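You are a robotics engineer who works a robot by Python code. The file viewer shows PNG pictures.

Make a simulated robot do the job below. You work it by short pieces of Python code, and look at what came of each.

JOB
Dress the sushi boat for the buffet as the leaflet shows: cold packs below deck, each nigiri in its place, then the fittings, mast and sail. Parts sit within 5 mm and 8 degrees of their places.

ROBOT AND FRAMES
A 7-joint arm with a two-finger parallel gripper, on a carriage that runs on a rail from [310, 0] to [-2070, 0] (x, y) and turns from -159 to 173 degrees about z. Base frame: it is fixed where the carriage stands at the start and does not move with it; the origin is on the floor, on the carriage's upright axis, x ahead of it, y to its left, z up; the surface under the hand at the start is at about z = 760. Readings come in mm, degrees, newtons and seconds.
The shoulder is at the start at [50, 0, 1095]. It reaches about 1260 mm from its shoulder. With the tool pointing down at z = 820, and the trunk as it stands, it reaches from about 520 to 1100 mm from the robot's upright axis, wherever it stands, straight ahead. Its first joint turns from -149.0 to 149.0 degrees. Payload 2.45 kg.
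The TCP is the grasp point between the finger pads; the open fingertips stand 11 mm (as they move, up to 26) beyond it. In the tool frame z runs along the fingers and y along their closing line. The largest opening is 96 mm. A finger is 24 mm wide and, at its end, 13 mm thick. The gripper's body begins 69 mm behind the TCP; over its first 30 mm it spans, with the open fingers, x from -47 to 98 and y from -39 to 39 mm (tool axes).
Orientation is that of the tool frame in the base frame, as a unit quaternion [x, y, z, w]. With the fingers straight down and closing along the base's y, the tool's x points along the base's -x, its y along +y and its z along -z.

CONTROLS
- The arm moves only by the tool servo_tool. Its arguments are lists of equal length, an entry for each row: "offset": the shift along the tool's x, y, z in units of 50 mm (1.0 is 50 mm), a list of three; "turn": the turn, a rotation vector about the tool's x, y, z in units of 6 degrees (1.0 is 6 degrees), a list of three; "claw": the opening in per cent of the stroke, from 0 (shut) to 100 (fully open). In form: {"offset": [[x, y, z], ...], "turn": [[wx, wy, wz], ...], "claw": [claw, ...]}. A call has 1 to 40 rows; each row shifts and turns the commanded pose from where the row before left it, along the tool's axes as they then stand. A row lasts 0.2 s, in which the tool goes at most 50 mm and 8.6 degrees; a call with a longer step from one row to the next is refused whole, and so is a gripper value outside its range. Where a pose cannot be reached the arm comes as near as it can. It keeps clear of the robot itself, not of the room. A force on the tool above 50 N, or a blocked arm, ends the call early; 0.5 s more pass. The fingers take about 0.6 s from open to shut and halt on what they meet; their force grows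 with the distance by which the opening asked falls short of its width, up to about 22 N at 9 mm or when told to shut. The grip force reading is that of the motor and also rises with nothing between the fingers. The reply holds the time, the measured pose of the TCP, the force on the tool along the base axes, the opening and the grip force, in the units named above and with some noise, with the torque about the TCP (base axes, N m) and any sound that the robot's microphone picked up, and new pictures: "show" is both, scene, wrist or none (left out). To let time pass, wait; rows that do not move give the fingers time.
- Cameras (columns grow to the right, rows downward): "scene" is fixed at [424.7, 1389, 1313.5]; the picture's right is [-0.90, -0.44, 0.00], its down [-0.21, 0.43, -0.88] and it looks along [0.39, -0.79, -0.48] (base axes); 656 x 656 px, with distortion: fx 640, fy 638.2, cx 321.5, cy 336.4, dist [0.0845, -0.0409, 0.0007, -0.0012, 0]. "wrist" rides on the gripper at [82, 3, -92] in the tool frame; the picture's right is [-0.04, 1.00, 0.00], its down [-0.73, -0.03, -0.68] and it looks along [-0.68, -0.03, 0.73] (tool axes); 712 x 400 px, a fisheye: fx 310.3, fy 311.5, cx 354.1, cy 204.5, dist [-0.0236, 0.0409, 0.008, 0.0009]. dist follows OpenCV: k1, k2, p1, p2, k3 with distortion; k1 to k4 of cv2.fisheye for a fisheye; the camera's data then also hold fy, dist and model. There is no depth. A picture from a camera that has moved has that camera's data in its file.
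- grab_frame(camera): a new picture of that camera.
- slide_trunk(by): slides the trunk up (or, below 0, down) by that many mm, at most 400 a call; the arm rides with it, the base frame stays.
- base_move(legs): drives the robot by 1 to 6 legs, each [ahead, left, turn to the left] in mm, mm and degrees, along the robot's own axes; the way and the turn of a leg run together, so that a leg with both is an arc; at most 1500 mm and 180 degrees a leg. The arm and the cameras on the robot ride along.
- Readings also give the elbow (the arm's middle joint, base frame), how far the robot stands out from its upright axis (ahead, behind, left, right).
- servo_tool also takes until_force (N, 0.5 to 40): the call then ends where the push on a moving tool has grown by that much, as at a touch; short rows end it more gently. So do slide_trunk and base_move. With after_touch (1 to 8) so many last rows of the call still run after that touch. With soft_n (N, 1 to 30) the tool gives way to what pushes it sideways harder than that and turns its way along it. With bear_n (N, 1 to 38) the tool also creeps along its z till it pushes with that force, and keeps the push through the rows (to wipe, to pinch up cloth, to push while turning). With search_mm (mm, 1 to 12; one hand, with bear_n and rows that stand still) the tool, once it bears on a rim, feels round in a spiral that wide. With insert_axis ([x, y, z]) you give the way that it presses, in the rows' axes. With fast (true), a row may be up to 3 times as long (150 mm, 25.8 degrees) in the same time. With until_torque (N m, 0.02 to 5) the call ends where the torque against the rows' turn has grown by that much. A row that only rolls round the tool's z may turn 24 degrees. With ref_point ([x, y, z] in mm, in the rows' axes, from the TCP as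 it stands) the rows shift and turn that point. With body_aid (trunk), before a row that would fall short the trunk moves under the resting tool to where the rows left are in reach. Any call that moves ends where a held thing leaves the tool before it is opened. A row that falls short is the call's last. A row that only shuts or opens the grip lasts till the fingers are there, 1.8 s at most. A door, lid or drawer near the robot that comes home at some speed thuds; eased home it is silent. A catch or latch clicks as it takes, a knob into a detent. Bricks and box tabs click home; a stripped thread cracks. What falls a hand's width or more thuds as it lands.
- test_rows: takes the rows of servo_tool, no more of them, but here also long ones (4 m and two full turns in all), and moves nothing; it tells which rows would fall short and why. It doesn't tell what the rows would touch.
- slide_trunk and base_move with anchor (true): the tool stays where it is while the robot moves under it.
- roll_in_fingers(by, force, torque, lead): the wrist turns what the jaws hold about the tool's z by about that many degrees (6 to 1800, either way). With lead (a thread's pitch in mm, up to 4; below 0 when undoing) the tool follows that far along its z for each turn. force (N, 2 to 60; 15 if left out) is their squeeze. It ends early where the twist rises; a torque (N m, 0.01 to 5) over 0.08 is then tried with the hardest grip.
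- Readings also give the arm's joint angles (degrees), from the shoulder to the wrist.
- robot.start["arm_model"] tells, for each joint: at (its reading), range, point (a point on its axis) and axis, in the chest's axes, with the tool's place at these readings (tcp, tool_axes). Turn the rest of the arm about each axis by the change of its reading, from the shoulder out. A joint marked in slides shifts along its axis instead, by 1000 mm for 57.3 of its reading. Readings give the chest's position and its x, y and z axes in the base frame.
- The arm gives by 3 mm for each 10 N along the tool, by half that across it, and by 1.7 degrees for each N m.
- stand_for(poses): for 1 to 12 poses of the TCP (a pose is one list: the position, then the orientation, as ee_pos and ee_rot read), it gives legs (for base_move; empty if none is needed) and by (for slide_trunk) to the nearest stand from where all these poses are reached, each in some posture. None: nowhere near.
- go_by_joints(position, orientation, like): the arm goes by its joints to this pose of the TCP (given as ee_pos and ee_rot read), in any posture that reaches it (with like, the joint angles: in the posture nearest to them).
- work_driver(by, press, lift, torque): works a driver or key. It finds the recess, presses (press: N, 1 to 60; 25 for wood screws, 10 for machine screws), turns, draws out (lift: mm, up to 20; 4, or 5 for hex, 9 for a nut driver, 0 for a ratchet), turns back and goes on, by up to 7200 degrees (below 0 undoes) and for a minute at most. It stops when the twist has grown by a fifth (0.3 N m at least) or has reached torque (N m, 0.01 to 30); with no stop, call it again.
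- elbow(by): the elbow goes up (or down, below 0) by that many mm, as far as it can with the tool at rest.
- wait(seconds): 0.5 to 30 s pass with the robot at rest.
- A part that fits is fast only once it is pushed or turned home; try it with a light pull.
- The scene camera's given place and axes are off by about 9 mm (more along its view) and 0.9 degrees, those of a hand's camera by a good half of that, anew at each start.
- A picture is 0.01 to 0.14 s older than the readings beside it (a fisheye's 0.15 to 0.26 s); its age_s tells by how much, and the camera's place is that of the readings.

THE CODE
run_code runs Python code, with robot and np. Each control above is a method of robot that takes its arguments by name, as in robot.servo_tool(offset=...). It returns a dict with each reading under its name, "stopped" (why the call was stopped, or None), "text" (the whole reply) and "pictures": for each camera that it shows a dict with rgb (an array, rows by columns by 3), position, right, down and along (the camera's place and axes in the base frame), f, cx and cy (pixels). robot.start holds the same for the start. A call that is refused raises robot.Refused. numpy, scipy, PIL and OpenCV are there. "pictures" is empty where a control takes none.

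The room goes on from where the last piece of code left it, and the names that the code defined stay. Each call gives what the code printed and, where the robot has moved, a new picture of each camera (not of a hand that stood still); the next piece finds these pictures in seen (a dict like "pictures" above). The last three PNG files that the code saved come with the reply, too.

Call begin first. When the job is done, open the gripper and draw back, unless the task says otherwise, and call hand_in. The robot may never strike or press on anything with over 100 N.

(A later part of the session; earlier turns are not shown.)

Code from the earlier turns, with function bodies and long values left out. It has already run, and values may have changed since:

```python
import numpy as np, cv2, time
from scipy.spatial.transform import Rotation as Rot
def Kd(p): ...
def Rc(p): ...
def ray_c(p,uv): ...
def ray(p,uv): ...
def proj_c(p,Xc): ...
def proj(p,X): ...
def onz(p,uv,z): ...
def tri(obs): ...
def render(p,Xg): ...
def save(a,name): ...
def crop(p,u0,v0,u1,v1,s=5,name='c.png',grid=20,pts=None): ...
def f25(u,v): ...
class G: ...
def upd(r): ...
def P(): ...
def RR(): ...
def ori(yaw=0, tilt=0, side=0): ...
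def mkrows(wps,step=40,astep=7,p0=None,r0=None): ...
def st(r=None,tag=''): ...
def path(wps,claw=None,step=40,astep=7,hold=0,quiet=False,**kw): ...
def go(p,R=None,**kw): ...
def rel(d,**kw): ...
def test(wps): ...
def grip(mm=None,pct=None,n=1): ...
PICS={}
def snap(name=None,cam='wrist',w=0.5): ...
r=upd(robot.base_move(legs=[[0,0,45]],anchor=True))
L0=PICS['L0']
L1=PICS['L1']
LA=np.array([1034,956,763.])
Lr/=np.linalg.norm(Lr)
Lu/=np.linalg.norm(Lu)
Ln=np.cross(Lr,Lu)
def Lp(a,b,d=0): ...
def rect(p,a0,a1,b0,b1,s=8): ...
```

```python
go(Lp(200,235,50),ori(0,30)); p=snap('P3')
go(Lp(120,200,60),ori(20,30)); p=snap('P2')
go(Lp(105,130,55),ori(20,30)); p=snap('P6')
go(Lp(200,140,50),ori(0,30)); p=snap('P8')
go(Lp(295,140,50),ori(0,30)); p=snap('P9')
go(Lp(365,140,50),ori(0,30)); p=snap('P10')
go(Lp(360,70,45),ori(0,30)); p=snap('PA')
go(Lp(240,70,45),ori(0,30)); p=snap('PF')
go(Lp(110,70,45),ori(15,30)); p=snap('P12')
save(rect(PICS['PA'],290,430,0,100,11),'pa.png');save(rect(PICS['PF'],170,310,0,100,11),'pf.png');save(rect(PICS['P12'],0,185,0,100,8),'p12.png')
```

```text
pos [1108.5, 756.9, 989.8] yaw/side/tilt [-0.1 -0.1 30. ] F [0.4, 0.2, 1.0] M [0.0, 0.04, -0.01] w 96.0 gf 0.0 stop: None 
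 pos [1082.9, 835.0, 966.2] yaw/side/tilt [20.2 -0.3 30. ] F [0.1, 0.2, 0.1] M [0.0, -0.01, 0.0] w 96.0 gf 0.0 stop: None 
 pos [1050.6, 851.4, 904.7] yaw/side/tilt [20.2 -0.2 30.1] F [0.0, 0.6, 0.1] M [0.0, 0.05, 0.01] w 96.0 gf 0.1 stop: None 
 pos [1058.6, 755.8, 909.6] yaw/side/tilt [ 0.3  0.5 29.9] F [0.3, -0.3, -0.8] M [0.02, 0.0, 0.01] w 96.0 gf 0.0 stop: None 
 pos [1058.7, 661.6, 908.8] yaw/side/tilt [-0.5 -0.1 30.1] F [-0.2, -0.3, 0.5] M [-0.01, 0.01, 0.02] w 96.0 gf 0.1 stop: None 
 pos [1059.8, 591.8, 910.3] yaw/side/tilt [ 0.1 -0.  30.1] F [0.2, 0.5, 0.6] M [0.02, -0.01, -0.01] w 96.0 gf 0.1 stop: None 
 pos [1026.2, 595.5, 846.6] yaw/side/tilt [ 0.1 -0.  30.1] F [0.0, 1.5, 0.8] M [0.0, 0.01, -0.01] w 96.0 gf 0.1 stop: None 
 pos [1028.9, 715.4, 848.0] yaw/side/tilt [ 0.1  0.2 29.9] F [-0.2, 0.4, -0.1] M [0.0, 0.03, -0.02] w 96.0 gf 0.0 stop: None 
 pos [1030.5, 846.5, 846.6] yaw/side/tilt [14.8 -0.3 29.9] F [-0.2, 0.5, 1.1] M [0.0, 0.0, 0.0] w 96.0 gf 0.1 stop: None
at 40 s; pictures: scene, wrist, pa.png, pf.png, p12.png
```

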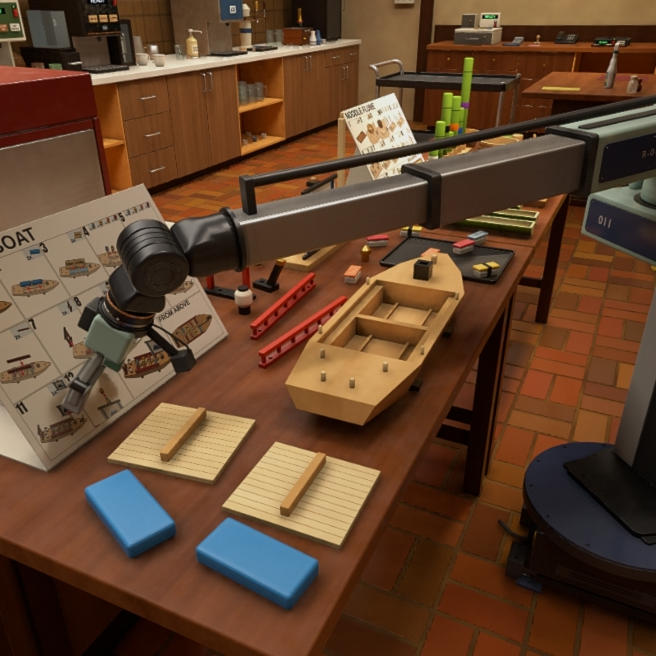

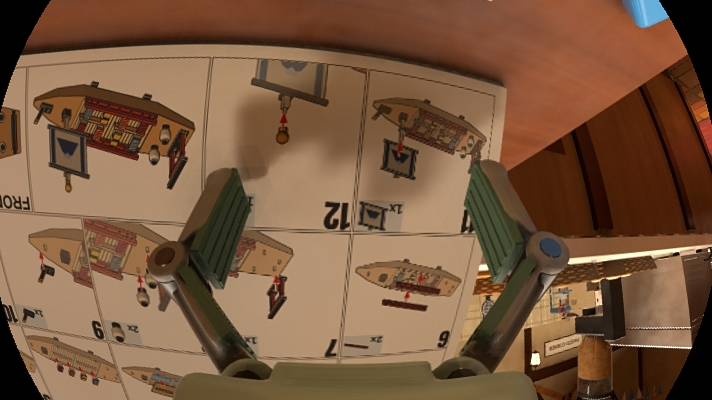

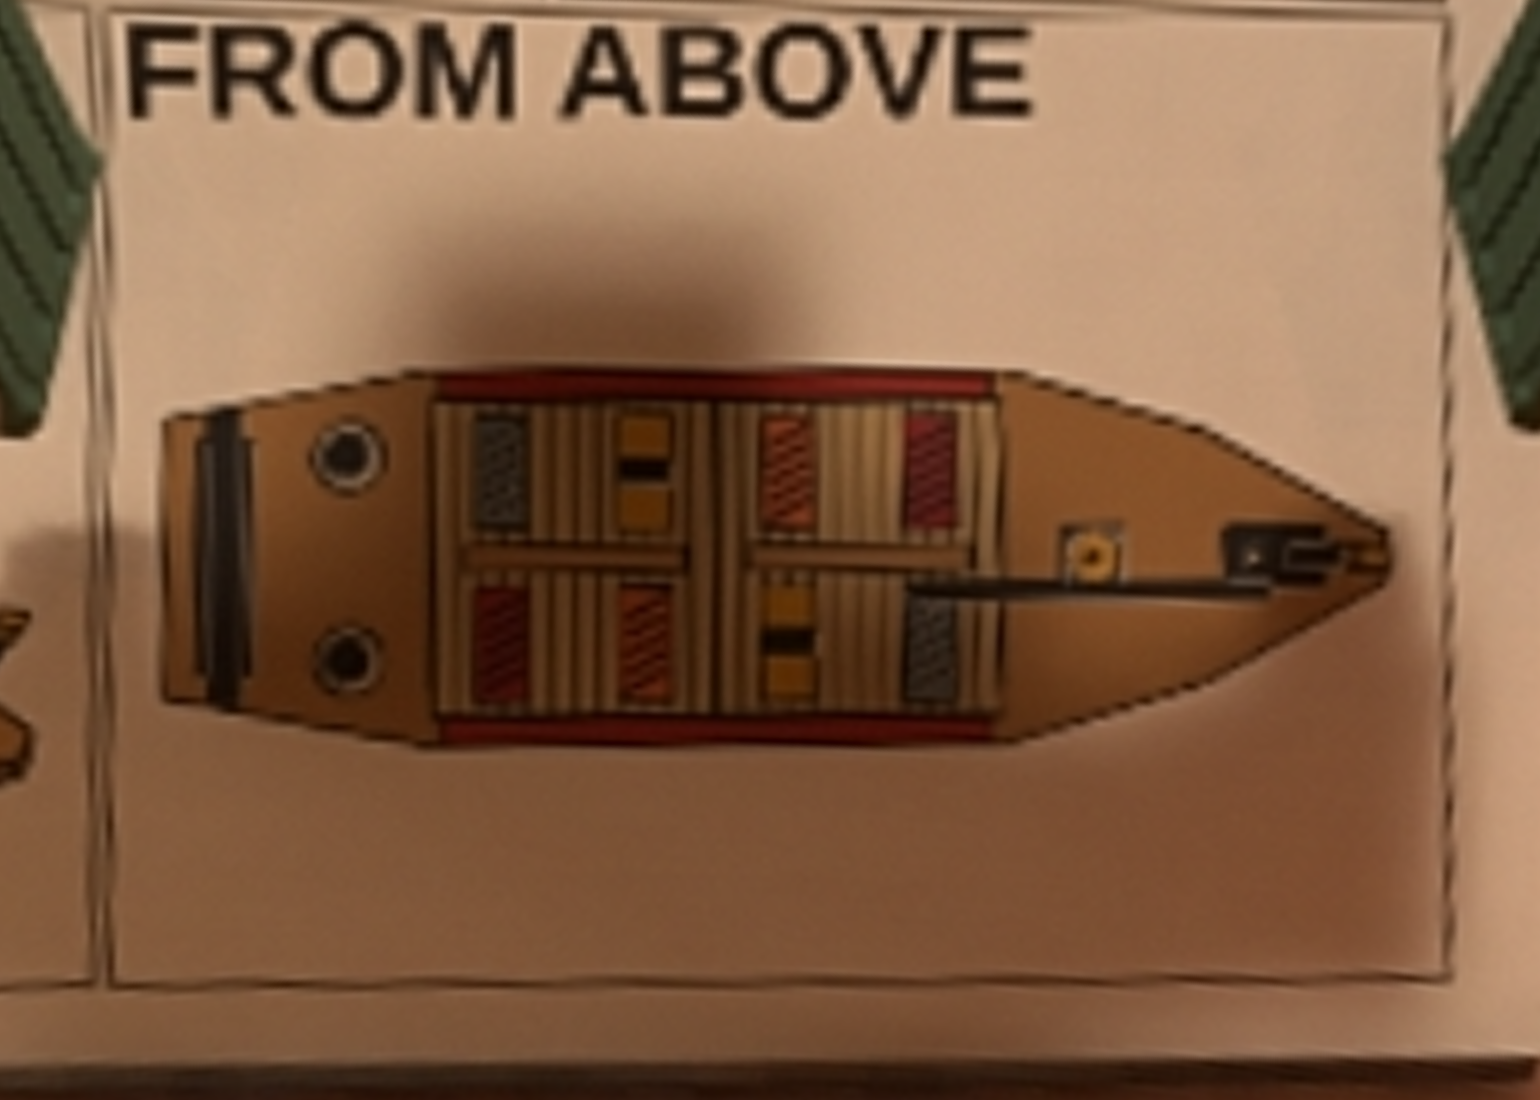

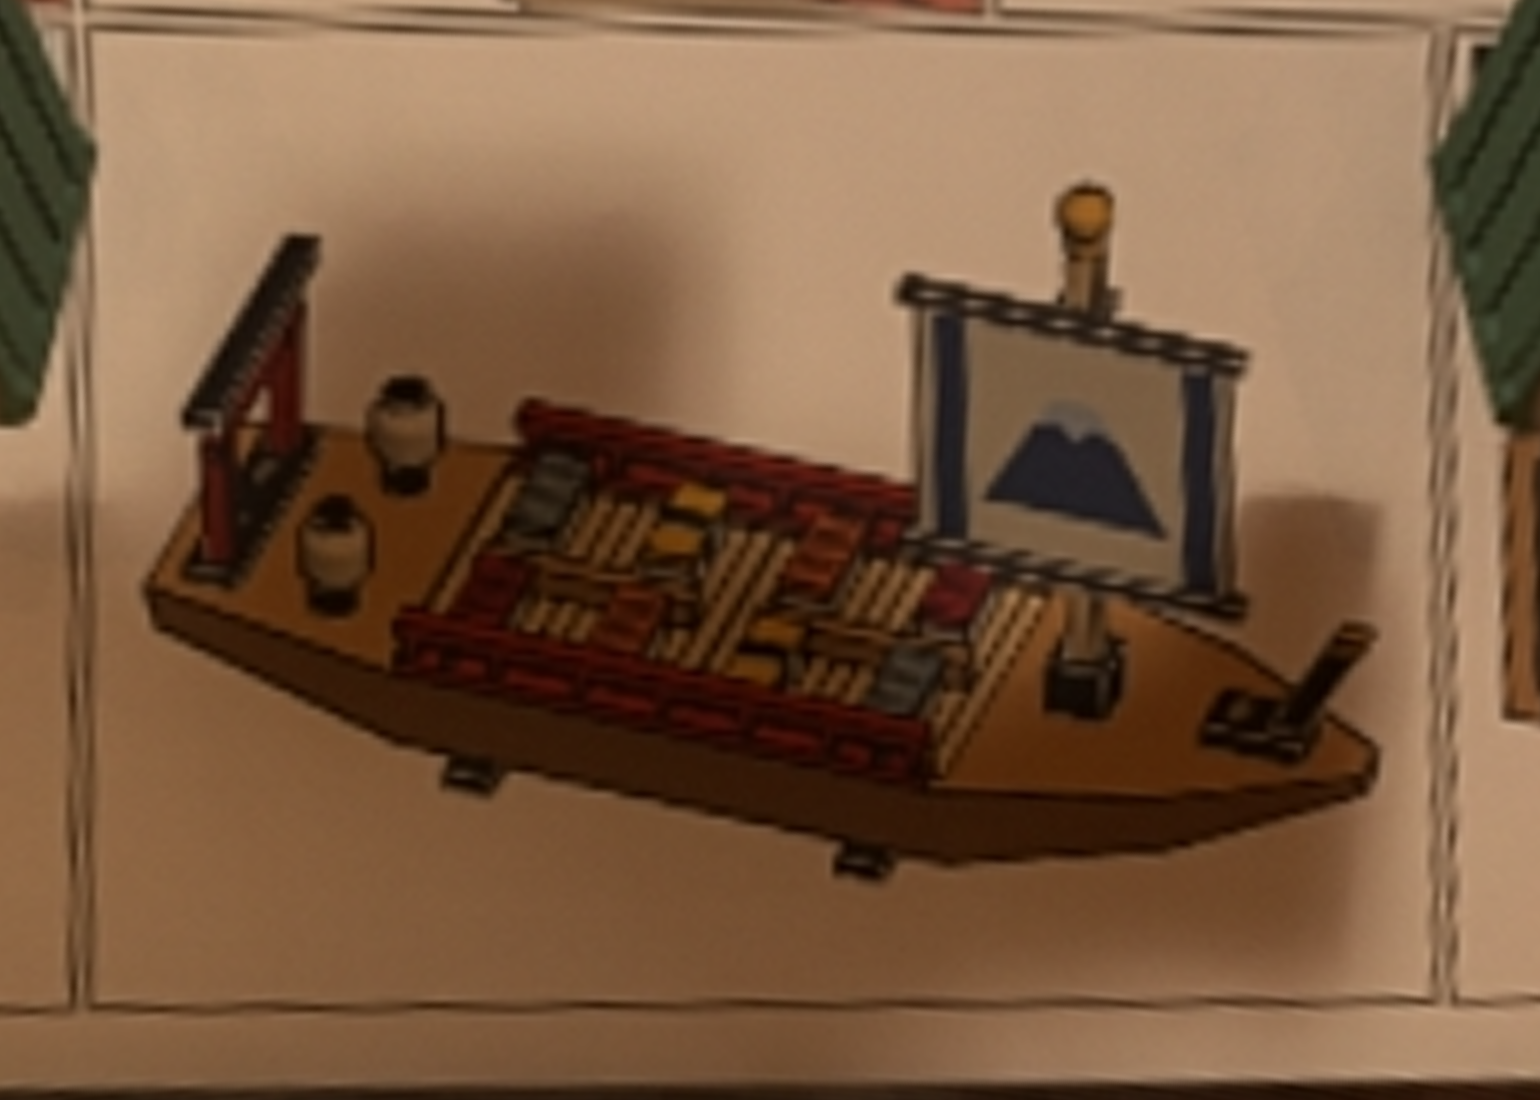

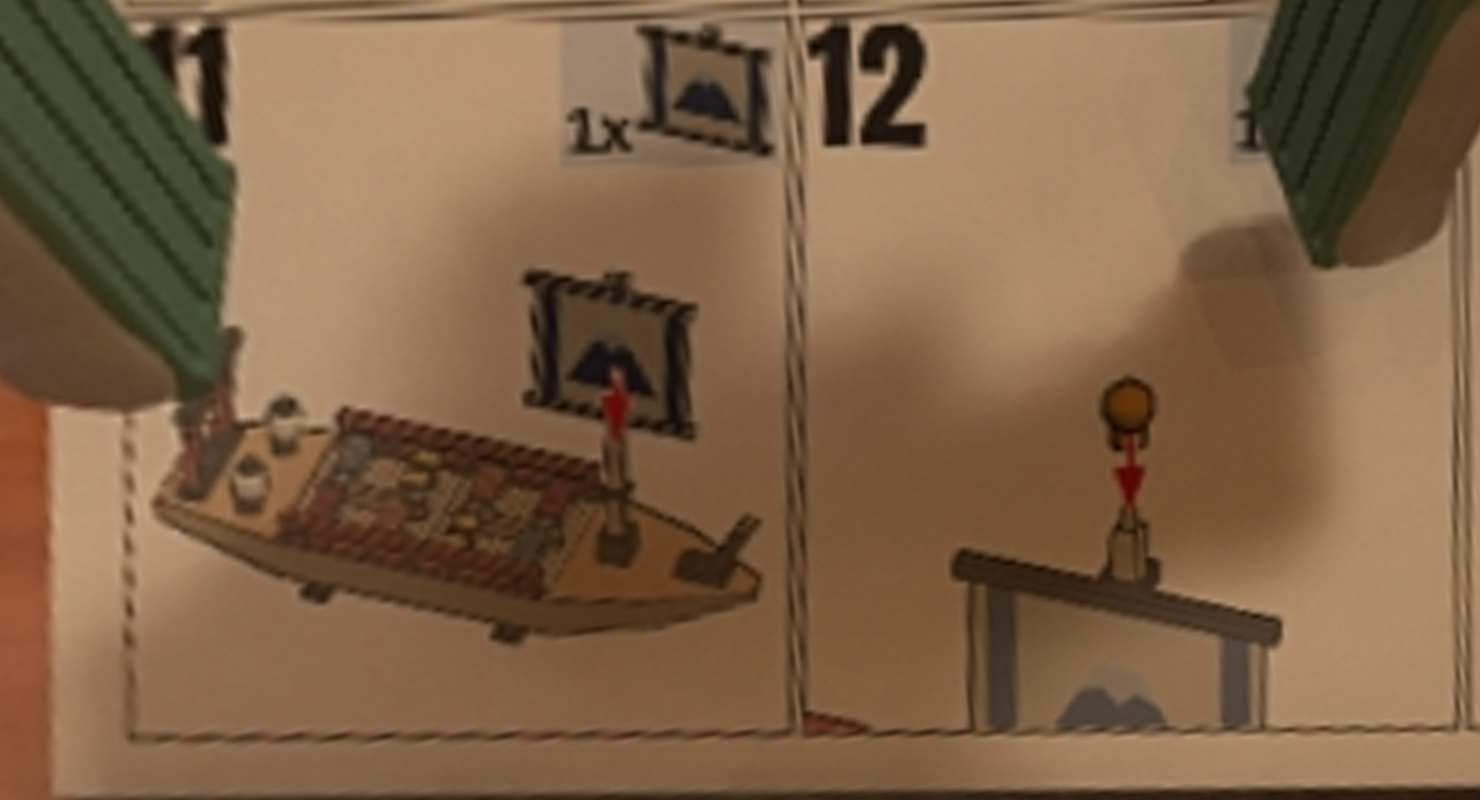

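```python
save(np.hstack([rect(PICS['P2'],0,175,170,275,7),rect(PICS['P3'],175,260,170,275,7)]),'a.png')
save(np.hstack([rect(PICS['P6'],0,175,85,185,7),rect(PICS['P8'],175,260,85,185,7)]),'b.png')
save(np.hstack([rect(PICS['P9'],255,340,85,185,9),rect(PICS['P10'],340,430,85,185,9)]),'c.png')
```

```text
at 40 s; pictures: a.png, b.png, c.png
```

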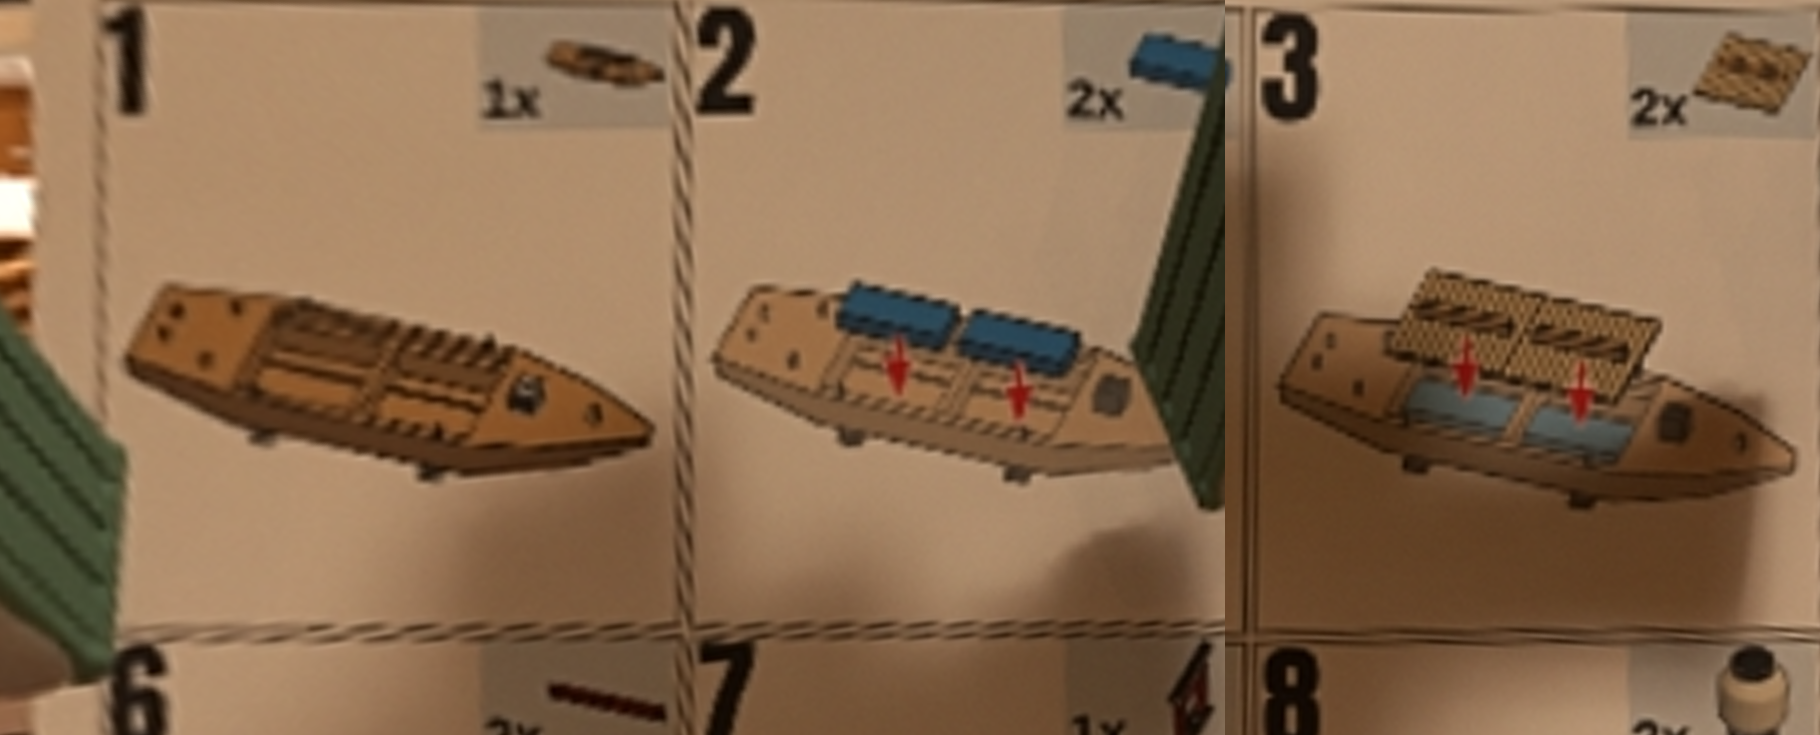

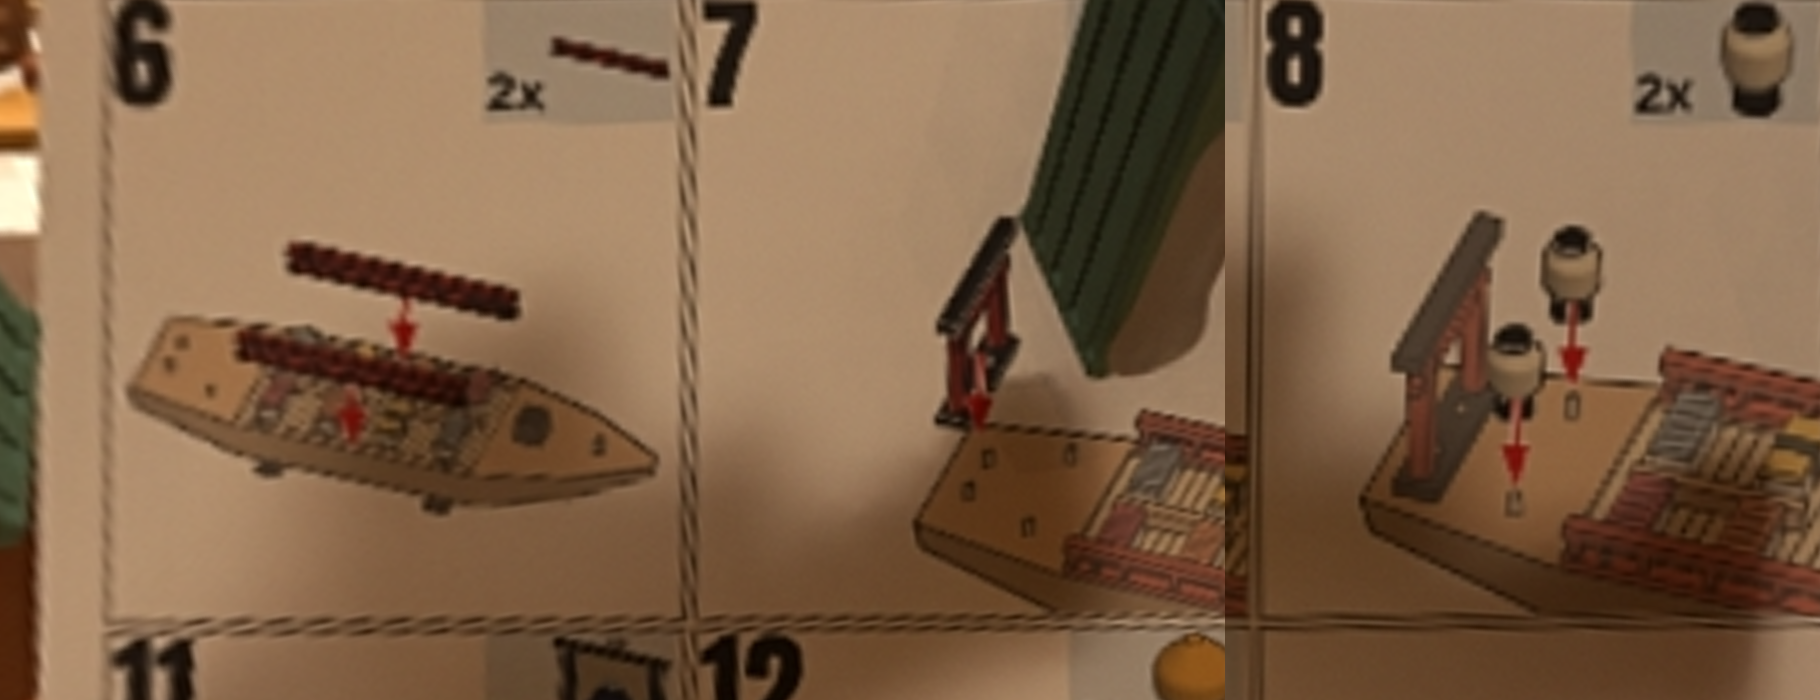

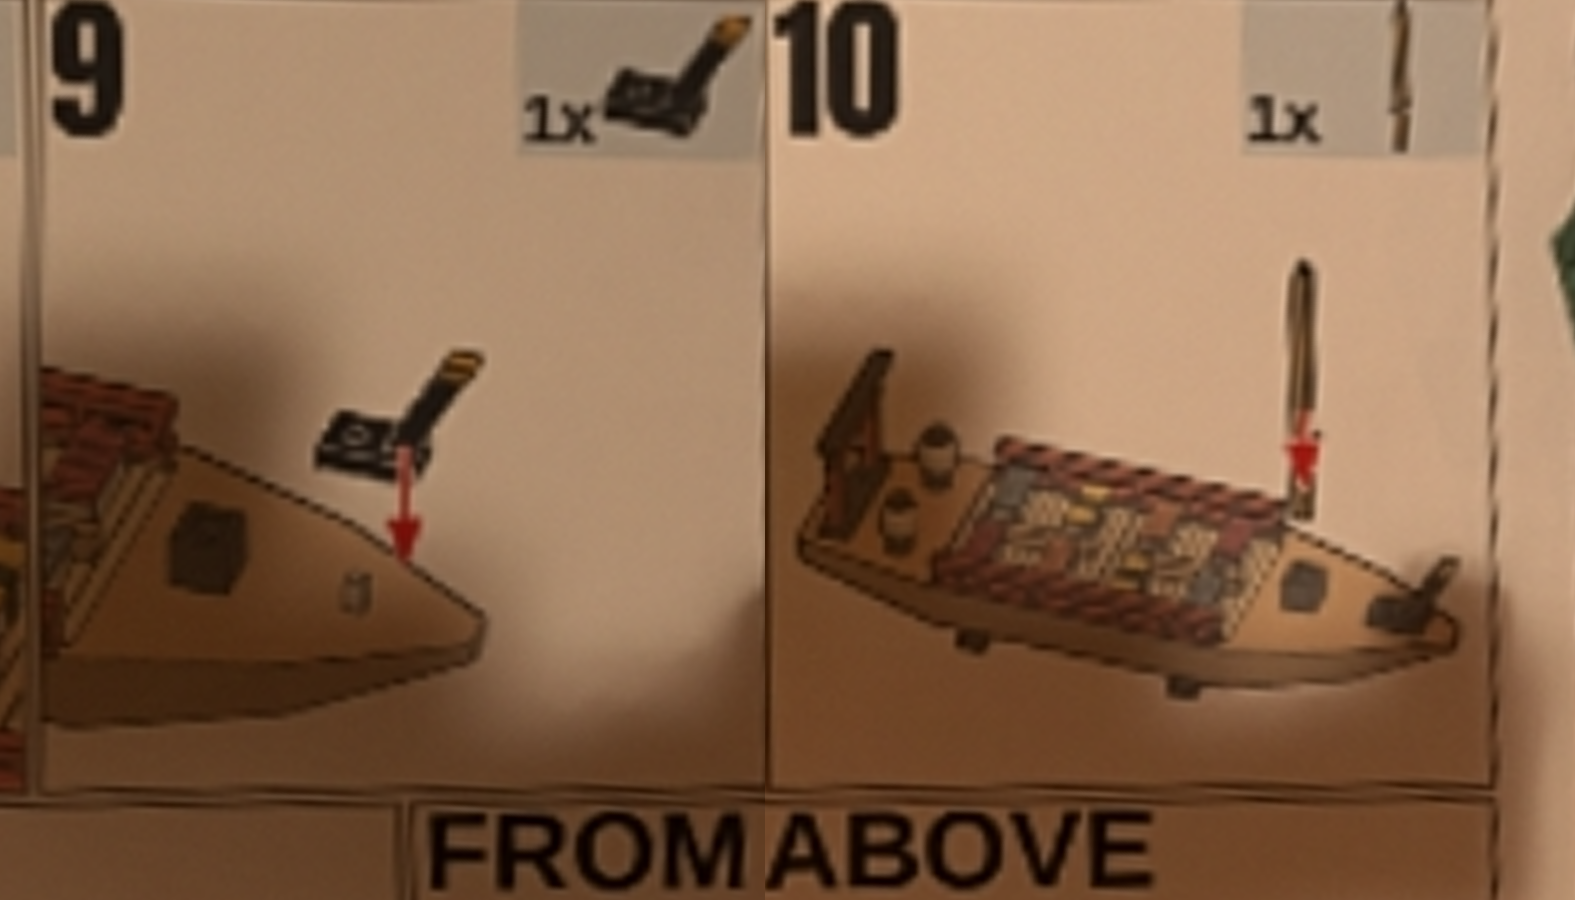

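```python
go([930,800,950],ori(15,10))
for i in range(4):
    r=upd(robot.wait(seconds=0.5)); g=robot.grab_frame(camera='wrist')['pictures']['wrist']; print(r['ee_pos'],r['ee_rot'],g['position'],g['along']*1000,r['force'])
views={'A0':([880,850,930],ori(0,-5)),'A1':([760,900,920],ori(45,-10)),'A2':([760,850,920],ori(90,-10)),'A3':([720,800,920],ori(150,0)),
'A4':([760,660,930],ori(90,-15)),'A5':([760,660,930],ori(0,-15)),'A6':([760,620,930],ori(-60,-10)),'A7':([760,470,930],ori(-90,-10)),'A8':([760,470,930],ori(0,-15)),'A9':([760,470,930],ori(90,-15)),'A10':([760,480,930],ori(180,-10))}
for k,(p_,R_) in views.items():
    go(p_,R_); snap(k)
    if 'out of reach' in G.last['text']: print('reach')
save(np.vstack([np.hstack([PICS['A%d'%i]['rgb'] for i in (j,j+1)]) for j in (0,2,4)]),'a.png')
save(np.vstack([np.hstack([PICS['A%d'%i]['rgb'] for i in (j,j+1)]) for j in (6,8)]),'b.png')
```

```text
pos [929.7, 798.3, 950.8] yaw/side/tilt [15.   0.1 10. ] F [-0.3, -0.8, 0.5] M [0.04, -0.02, -0.01] w 96.0 gf 0.0 stop: None 
[929.9, 798.2, 951.1] [-0.13, 0.988, 0.013, 0.085] [ 837.1  777.9 1026.5] [ 772.7  181.8 -608.2] [-0.4, 0.0, -0.1]
[929.9, 798.2, 951.1] [-0.13, 0.988, 0.013, 0.085] [ 837.1  777.9 1026.5] [ 772.9  181.9 -608. ] [-0.9, 0.0, 0.0]
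[929.9, 798.2, 951.1] [-0.13, 0.988, 0.013, 0.086] [ 837.1  777.9 1026.5] [ 772.9  181.9 -607.9] [0.1, -0.1, -0.1]
[929.9, 798.2, 951.1] [-0.13, 0.988, 0.013, 0.086] [ 837.1  777.9 1026.5] [ 772.9  181.9 -607.9] [-0.5, 0.2, 0.6]
 pos [880.6, 849.9, 928.1] yaw/side/tilt [ 0.  -0.6 -5.2] F [0.1, -0.5, -0.1] M [-0.02, 0.02, -0.06] w 96.0 gf 0.1 stop: None 
 pos [760.8, 901.7, 919.7] yaw/side/tilt [44.8 -0.  -9.8] F [0.1, -0.8, 0.1] M [0.0, 0.02, 0.0] w 96.0 gf 0.1 stop: None 
 pos [759.8, 850.6, 920.9] yaw/side/tilt [90.4  0.2 -9.9] F [0.2, 0.2, 0.0] M [-0.01, 0.0, 0.01] w 96.0 gf 0.0 stop: None 
 pos [719.8, 799.2, 918.6] yaw/side/tilt [149.9  -0.4  -0.6] F [-0.6, -0.3, -0.9] M [-0.01, 0.04, -0.01] w 96.0 gf 0.0 stop: None 
 pos [759.2, 661.0, 930.8] yaw/side/tilt [ 90.1   0.5 -15. ] F [0.3, 0.3, 0.4] M [0.01, 0.01, -0.04] w 96.0 gf 0.1 stop: None 
 pos [759.1, 659.7, 928.4] yaw/side/tilt [ -0.1  -0.  -14.8] F [-0.7, -0.3, 0.2] M [0.02, 0.02, 0.01] w 96.0 gf 0.0 stop: None 
 pos [761.7, 619.1, 929.9] yaw/side/tilt [-59.9   0.1 -10. ] F [1.2, -0.5, -0.4] M [0.04, -0.02, 0.0] w 96.0 gf 0.0 stop: None 
 pos [759.1, 471.4, 930.2] yaw/side/tilt [-89.9   0.1 -10.1] F [0.9, 1.2, 0.1] M [-0.01, 0.01, 0.0] w 96.0 gf 0.1 stop: None 
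 pos [760.1, 470.3, 929.6] yaw/side/tilt [  0.1  -0.1 -14.9] F [0.8, 0.2, 0.9] M [0.03, -0.02, 0.01] w 96.0 gf 0.0 stop: None 
 pos [760.4, 470.0, 929.2] yaw/side/tilt [ 90.1   0.3 -15.2] F [-0.2, 0.7, -0.4] M [0.01, -0.01, 0.0] w 96.0 gf 0.0 stop: None 
 pos [760.4, 478.4, 931.2] yaw/side/tilt [-179.9    0.1  -10.1] F [1.1, -0.2, -0.7] M [0.01, 0.05, 0.02] w 96.0 gf 0.0 stop: None
at 75 s; pictures: scene, wrist, a.png, b.png
```

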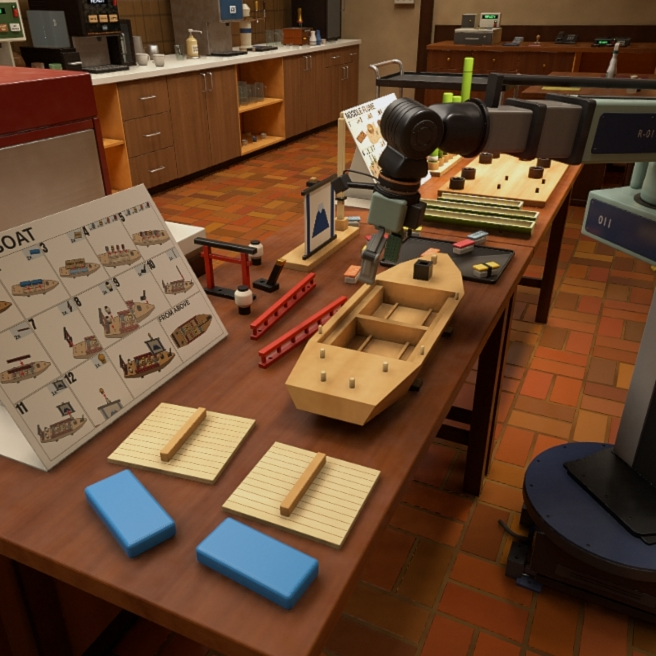

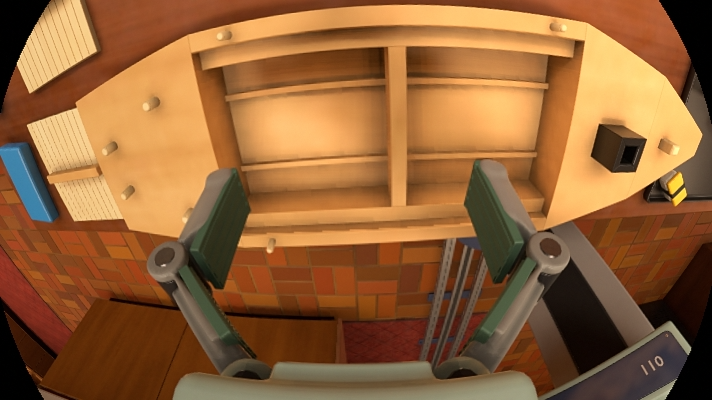

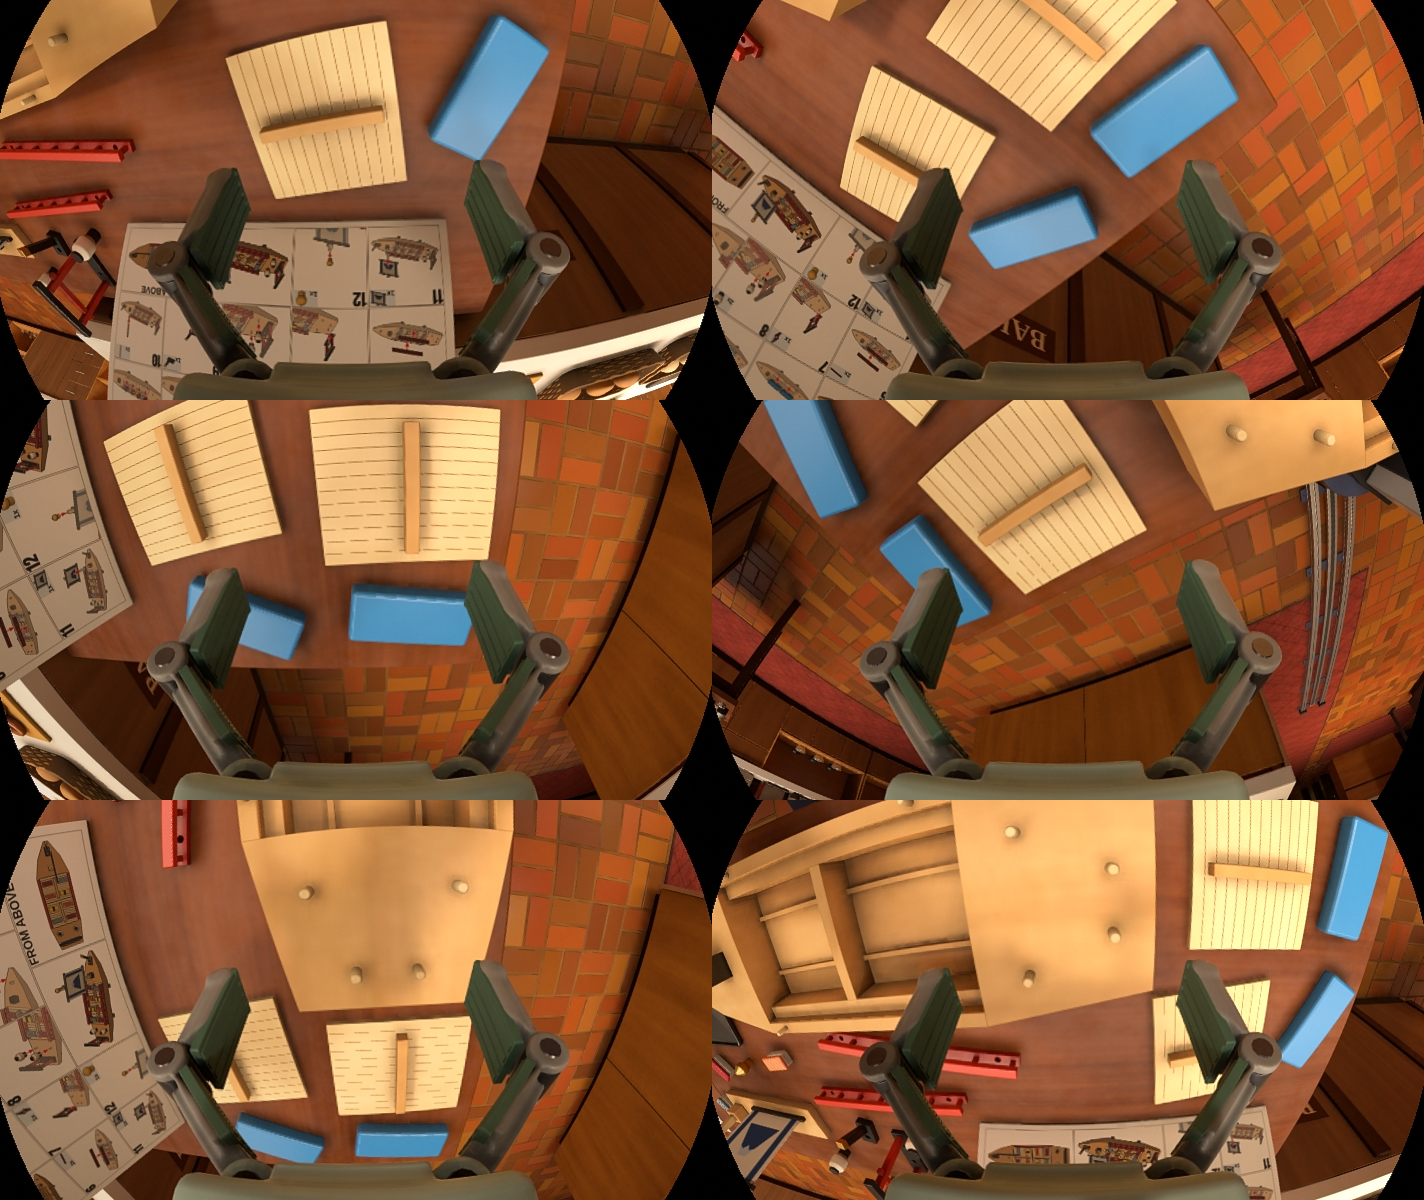

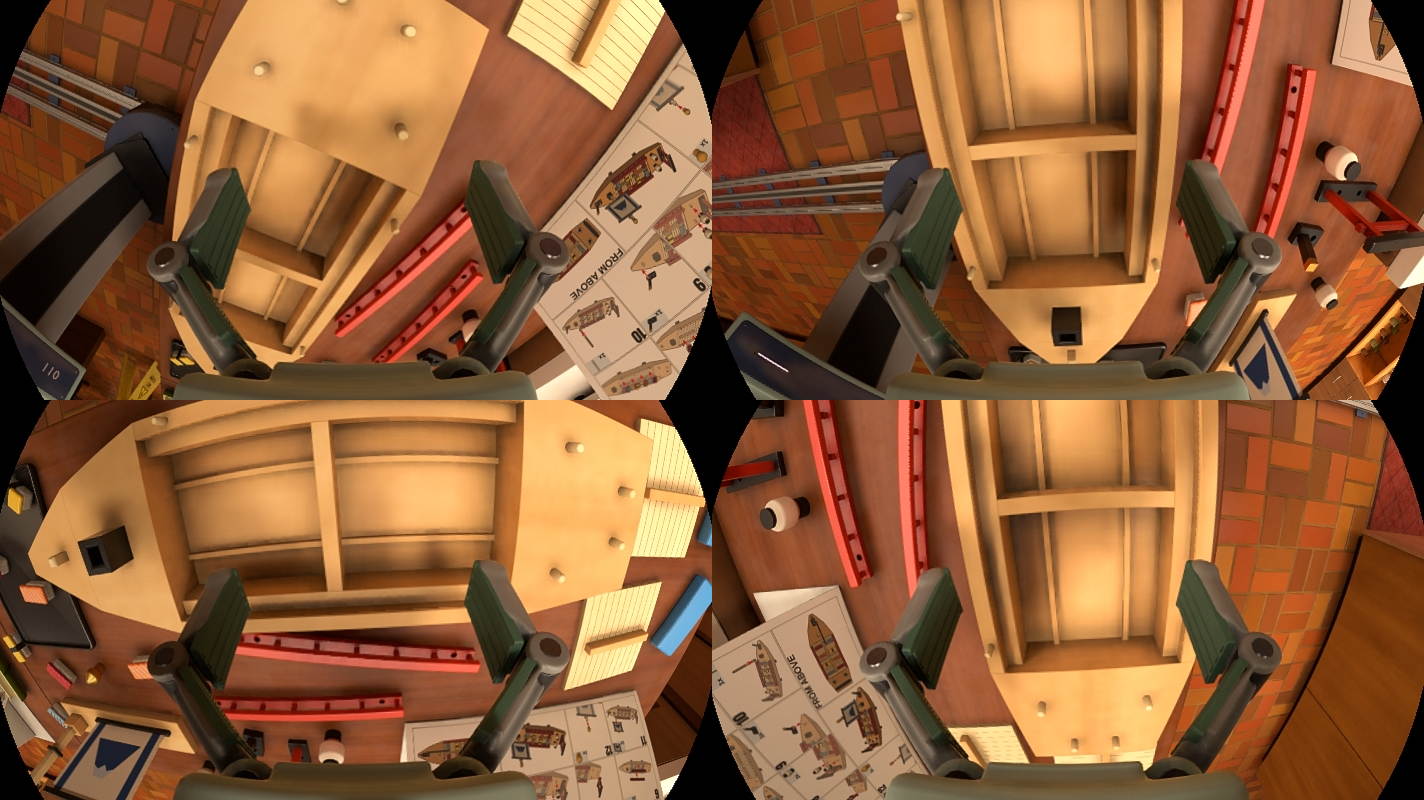

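```python
from scipy.optimize import least_squares
import scipy.ndimage as ndi
# nominal mount from pictures
Ts=[];Rs=[]
for k,p in PICS.items():
    Re=Rot.from_quat(p['ee_rot']); Ts.append(Re.inv().apply(p['position']-p['ee_pos'])); Rs.append((Re.inv()*Rot.from_matrix(Rc(p))).as_quat())
Tn=np.mean(Ts,0); Rn=Rot.from_quat(Rs).mean(); print(Tn*10,np.std(Ts,0)*10,Rn.as_matrix()*1000)
# static mask of gripper
m=np.ones((400,712),np.uint8)
cv2.fillPoly(m,[np.array([(215,160),(245,160),(258,205),(228,295),(275,355),(445,355),(490,290),(458,205),(470,152),(505,155),(540,225),(577,245),(570,280),(520,365),(545,400),(165,400),(195,365),(140,275),(145,240),(178,230)])],0)
vv,uu=np.mgrid[:400,:712]; m[np.hypot(uu-355,vv-202)>355]=0; m[:4]=0; m[:,:4]=0;m[:,-4:]=0
MASK=m
def plane_img(p,Xg,maxang=70,n=None):
    h,w=Xg.shape[:2]; X=Xg.reshape(-1,3)
    uv=proj(p,X).astype(np.float32).reshape(h,w,2)
    g=cv2.cvtColor(p['rgb'],cv2.COLOR_RGB2GRAY).astype(np.float32)
    im=cv2.remap(g,uv[...,0],uv[...,1],cv2.INTER_CUBIC); mk=cv2.remap(MASK,uv[...,0],uv[...,1],cv2.INTER_NEAREST)
    d=X-p['position']; d/=np.linalg.norm(d,axis=1)[:,None]
    mk=mk*((np.abs(d@n)>np.cos(np.radians(maxang)))&(d@p['along']>0.3)).reshape(h,w)
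    return im,mk.astype(np.uint8)
def tracks_plane(keys,O,ea,eb,ar,br,res,hw=14,sr=12,nmax=150,thr=0.85,blur=1.5,maxang=65):
    a,b=np.meshgrid(np.arange(ar[0],ar[1],res),np.arange(br[0],br[1],res)); Xg=O+a[...,None]*ea+b[...,None]*eb
    n=np.cross(ea,eb); ims={}
    for k in keys:
        im,mk=plane_img(PICS[k],Xg,maxang,n); im=np.log(np.maximum(im,1)+10)
        im=cv2.GaussianBlur(im,(0,0),blur)-cv2.GaussianBlur(im,(0,0),8)
        ims[k]=(im,cv2.erode(mk,np.ones((2*hw+5,2*hw+5),np.uint8),borderValue=0))
    out=[];used=np.zeros(a.shape,np.uint8)
    for k in keys:
        im,mk=ims[k]; mm=(mk*(1-used)).copy(); e=hw+sr+2; mm[:e]=0;mm[-e:]=0;mm[:,:e]=0;mm[:,-e:]=0
        if mm.sum()==0: continue
        c=cv2.goodFeaturesToTrack(im,nmax,0.08,hw*1.5,mask=mm,blockSize=9)
        if c is None: continue
        for x,y in c.reshape(-1,2).astype(int):
            t=im[y-hw:y+hw+1,x-hw:x+hw+1]; tr=[(k,proj(PICS[k],Xg[y,x])[0])]
            for k2 in keys:
                if k2==k or not ims[k2][1][y,x]: continue
                c2=cv2.matchTemplate(ims[k2][0][y-hw-sr:y+hw+sr+1,x-hw-sr:x+hw+sr+1],t,cv2.TM_CCOEFF_NORMED)
                j,i=np.unravel_index(c2.argmax(),c2.shape)
                if c2[j,i]<thr or min(i,j)==0 or max(i,j)==2*sr: continue
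                di=.5*(c2[j,i-1]-c2[j,i+1])/(c2[j,i-1]-2*c2[j,i]+c2[j,i+1]); dj=.5*(c2[j-1,i]-c2[j+1,i])/(c2[j-1,i]-2*c2[j,i]+c2[j+1,i])
                tr.append((k2,proj(PICS[k2],Xg[y,x]+ea*res*(i-sr+di)+eb*res*(j-sr+dj))[0]))
            if len(tr)>=3: out.append(tr); cv2.circle(used,(int(x),int(y)),hw,1,-1)
    return out
keys=list(PICS)
T1=tracks_plane(keys,LA,Lr,Lu,(-20,450),(-20,320),0.7,hw=16,sr=16,blur=2)
ex,ey,ez=np.eye(3)
T2=tracks_plane([k for k in keys if k[0]=='A'],np.zeros(3),ex,ey,(-900,700),(-500,2200),4,hw=16,sr=10,thr=.8)
from collections import Counter
print(len(T1),len(T2),Counter(k for t in T1 for k,_ in t),Counter(k for t in T2 for k,_ in t))
```

```text
[ 812.1   32.7 -925.4] [10.6  7.6  8.2] [[ -40.2 -733.7 -678.3]
 [ 999.2  -29.   -27.8]
 [   0.7 -678.9  734.2]]
264 57 Counter({'L0': 191, 'L1': 162, 'P8': 149, 'P9': 141, 'P10': 138, 'PF': 129, 'PA': 123, 'A4': 114, 'P6': 102, 'P12': 98, 'P3': 94, 'A0': 92, 'P4': 91, 'P2': 90, 'A9': 90, 'P5': 83, 'A1': 82, 'A6': 79, 'A8': 78, 'A2': 44, 'A5': 15, 'A7': 2}) Counter({'A3': 37, 'A7': 36, 'A10': 35, 'A9': 35, 'A4': 25, 'A6': 18, 'A2': 17, 'A1': 2})
at 75 s; pictures: none, as the robot has not moved
```

```python
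for (k,p),t,q in zip(PICS.items(),Ts,Rs):
    print(k,np.round(t,2).tolist(),np.round(Rot.from_quat(p['ee_rot']).apply(t-Tn),1),np.round(np.degrees((Rn.inv()*Rot.from_quat(q)).as_rotvec()),2).tolist())
def build(tracks):
    ks=sorted({k for t in tracks for k,_ in t}); ki={k:i for i,k in enumerate(ks)}
    I=np.array([ki[k] for t in tracks for k,_ in t]); J=np.array([j for j,t in enumerate(tracks) for _ in t])
    rc=np.array([ray_c(PICS[k],uv)[0] for t in tracks for k,uv in t])
    return ks,I,J,rc
def BA(tracks,mode,sp=0.0,sr=0.0,wts=None):
    ks,I,J,rc=build(tracks); n=len(ks); nt=len(tracks)
    if mode=='cam':
        C=np.array([PICS[k]['position'] for k in ks]); Q=Rot.from_matrix([Rc(PICS[k]) for k in ks])
    else:
        Re=Rot.from_quat([PICS[k]['ee_rot'] for k in ks]); C=np.array([PICS[k]['ee_pos'] for k in ks])+Re.apply(Tn); Q=Re*Rn
    def poses(x):
        c=C+Q.apply(x[3:6]); q=Q*Rot.from_rotvec(np.radians(x[:3]))
        if sp:
            y=x[6:].reshape(n,6); c=c+y[:,:3]*sp; q=Rot.from_rotvec(np.radians(y[:,3:]*sr))*q
        return c,q.as_matrix()
    def f(x,full=False):
        c,q=poses(x); r=np.einsum('nij,nj->ni',q[I],rc); o=c[I]
        M=np.eye(3)-r[:,:,None]*r[:,None,:]; w=np.ones(len(I))
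        for _ in range(2):
            A=np.zeros((nt,3,3));b=np.zeros((nt,3)); np.add.at(A,J,M*w[:,None,None]); np.add.at(b,J,np.einsum('nij,nj->ni',M,o)*w[:,None])
            X=np.linalg.solve(A,b[...,None])[...,0]; d=X[J]-o; D=np.linalg.norm(d,axis=1); w=1/D**2
        e=(d/D[:,None]-r)*310
        if full: return e,X,J
        return np.r_[e.ravel()/0.5,x[6:]*(3 if sp else 0),x[3:6]/10]
    x0=np.zeros(6+(6*n if sp else 0))
    s_=least_squares(f,x0,loss='soft_l1',f_scale=2,max_nfev=30)
    e,X,J=f(s_.x,True); en=np.linalg.norm(e,axis=1)
    print(mode,'x',np.round(s_.x[:6],2).tolist(),'med px',np.round(np.median(en),3),'90%',np.round(np.percentile(en,90),2))
    return s_.x,X,en,ks,J
for mode in('cam','ee'):
    x,X,en,ks,J=BA(T1+T2,mode)
```

```text
L0 [81.06, 3.38, -93.58] [-0.1  0.1  1. ] [-0.04, 0.04, 0.04]
L1 [81.13, 3.06, -92.77] [ 0.  -0.2  0.2] [-0.04, 0.05, 0.12]
P5 [80.85, 3.9, -91.75] [ 0.7  0.6 -0.5] [0.04, 0.04, 0.08]
P4 [80.18, 3.2, -91.71] [ 1.3 -0.1 -0.2] [0.04, -0.04, -0.0]
P3 [80.53, 3.2, -91.91] [ 0.9 -0.1 -0.2] [0.04, 0.0, -0.03]
P2 [80.15, 3.53, -93.37] [0.4 0.4 1.3] [0.06, 0.07, 0.01]
P6 [81.04, 2.93, -92.02] [ 0.5 -0.2 -0.4] [-0.04, 0.03, 0.05]
P8 [80.36, 3.65, -92.33] [0.8 0.4 0.3] [0.06, -0.16, -0.04]
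P9 [80.45, 4.18, -92.38] [0.8 0.9 0.2] [-0.01, -0.04, 0.0]
P10 [81.03, 3.31, -93.85] [-0.5  0.   1.2] [0.1, -0.06, -0.08]
PA [79.62, 3.7, -92.11] [1.6 0.4 0.4] [0.01, -0.08, -0.06]
PF [80.73, 3.8, -91.29] [ 1.   0.5 -0.8] [-0.03, 0.09, 0.03]
P12 [82.39, 3.02, -92.04] [-0.7 -0.4 -1. ] [-0.07, -0.01, -0.08]
A0 [81.18, 5.05, -91.83] [-0.   1.8 -0.7] [0.05, 0.08, 0.1]
A1 [82.36, 3.33, -94.05] [-0.7 -0.6  1.7] [-0.18, -0.12, 0.0]
A2 [81.69, 2.43, -91.52] [ 0.8 -0.6 -0.9] [-0.05, -0.26, -0.13]
A3 [82.73, 1.12, -92.14] [ 2.4  1.1 -0.4] [-0.05, 0.2, -0.07]
A4 [81.34, 1.86, -91.81] [ 1.4 -0.3 -0.7] [0.02, 0.09, 0.18]
A5 [79.11, 2.7, -92.96] [ 2.1 -0.6 -0.1] [0.06, 0.03, 0.09]
A6 [82.89, 4.04, -92.94] [-0.1  1.8  0.7] [0.08, -0.01, -0.02]
A7 [82.47, 3.38, -93.85] [0.1 1.  1.5] [-0.02, 0.05, -0.13]
A8 [80.32, 3.3, -93.45] [1.1 0.  0.6] [0.09, -0.11, -0.09]
A9 [83.07, 3.44, -93.38] [-0.2 -1.6  1.3] [-0.09, 0.12, 0.03]
A10 [82.48, 2.95, -91.86] [ 1.4  0.3 -0.5] [-0.02, 0.01, -0.01]
cam x [-0.47, -0.12, -0.07, 0.13, -1.46, 2.79] med px 0.581 90% 1.11
ee x [-0.52, -0.11, -0.07, 0.53, -3.01, 2.97] med px 0.692 90% 1.32
at 75 s; pictures: none, as the robot has not moved
```

```python
t0=time.time()
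x,X,en,ks,J=BA(T1+T2,'cam',sp=0.7,sr=0.1)
y=x[6:].reshape(-1,6)
for k,v in zip(ks,y):
    p=PICS[k]; dd=p['ee_pos']+Rot.from_quat(p['ee_rot']).apply([82,3,-92])-p['position']
    print(k,np.round(v[:3]*.7,2).tolist(),np.round(v[3:]*.1,2).tolist(),dd)
print(time.time()-t0, np.median(X[len(T1):,2]))
```

```text
cam x [-0.52, -0.14, -0.06, 0.46, -1.64, 3.01] med px 0.115 90% 0.3
A0 [-0.08, 0.04, 0.56] [-0.06, -0.04, 0.0] [-0.8 -2.   0.3]
A1 [-0.16, 0.22, -0.32] [0.01, 0.06, 0.02] [ 0.2 -0.2 -2.1]
A10 [-0.02, 0.01, 0.02] [0.01, 0.01, -0.01] [-0.5 -0.1  0.1]
A2 [0.03, 0.03, 0.48] [0.04, 0.05, 0.01] [-0.6 -0.2  0.5]
A3 [-0.12, 0.09, 0.01] [0.01, 0.05, -0.1] [-1.6 -1.3 -0.2]
A4 [0.04, -0.08, 0.32] [-0.04, -0.09, 0.05] [-1.1 -0.6  0.4]
A5 [0.09, 0.01, 0.15] [0.0, -0.03, 0.0] [-3.   0.3 -0.2]
A6 [-0.01, -0.26, -0.46] [-0.02, 0.01, 0.03] [-0.5 -1.1 -1.1]
A7 [0.02, 0.02, -0.17] [0.0, -0.03, -0.0] [-0.4 -0.1 -1.9]
A8 [-0.13, 0.2, 0.09] [0.05, -0.0, 0.04] [-2.  -0.3 -1. ]
A9 [0.19, -0.15, -0.06] [-0.05, -0.03, -0.05] [ 0.4  0.7 -1.6]
L0 [0.37, 0.05, -0.83] [0.01, 0.03, -0.01] [-0.5 -0.4 -1.8]
L1 [0.06, 0.37, 0.07] [0.0, -0.02, 0.06] [-0.7 -0.1 -0.9]
P10 [0.45, -0.44, -0.22] [0.02, -0.0, -0.04] [ 0.1 -0.3 -2.1]
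P12 [0.28, 0.68, -0.35] [0.04, 0.03, 0.01] [0.4 0.1 0.2]
P2 [-0.36, -0.1, -0.08] [0.0, 0.01, -0.02] [-0.7 -0.8 -2.1]
P3 [-0.62, -0.27, 0.22] [0.01, -0.01, -0.01] [-1.3 -0.2 -0.7]
P4 [-0.71, 0.39, -0.05] [0.01, 0.01, 0.05] [-1.7 -0.2 -0.7]
P5 [-0.26, 0.03, 0.37] [-0.03, -0.01, 0.02] [-1.1 -0.9 -0.4]
P6 [0.08, -0.25, 0.23] [-0.02, -0.02, -0.01] [-0.8 -0.2 -0.5]
P8 [0.12, 0.21, 0.0] [-0.01, -0.01, 0.0] [-1.3 -0.6 -1.1]
P9 [0.14, -0.44, 0.13] [0.02, 0.01, 0.0] [-1.2 -1.2 -1.1]
PA [-0.07, 0.08, -1.25] [0.02, 0.04, -0.0] [-2.  -0.7 -1.3]
PF [0.31, -0.31, 0.15] [-0.04, 0.01, -0.08] [-1.5 -0.8 -0. ]
10.015826940536499 5.47673135594769
at 75 s; pictures: none, as the robot has not moved
```

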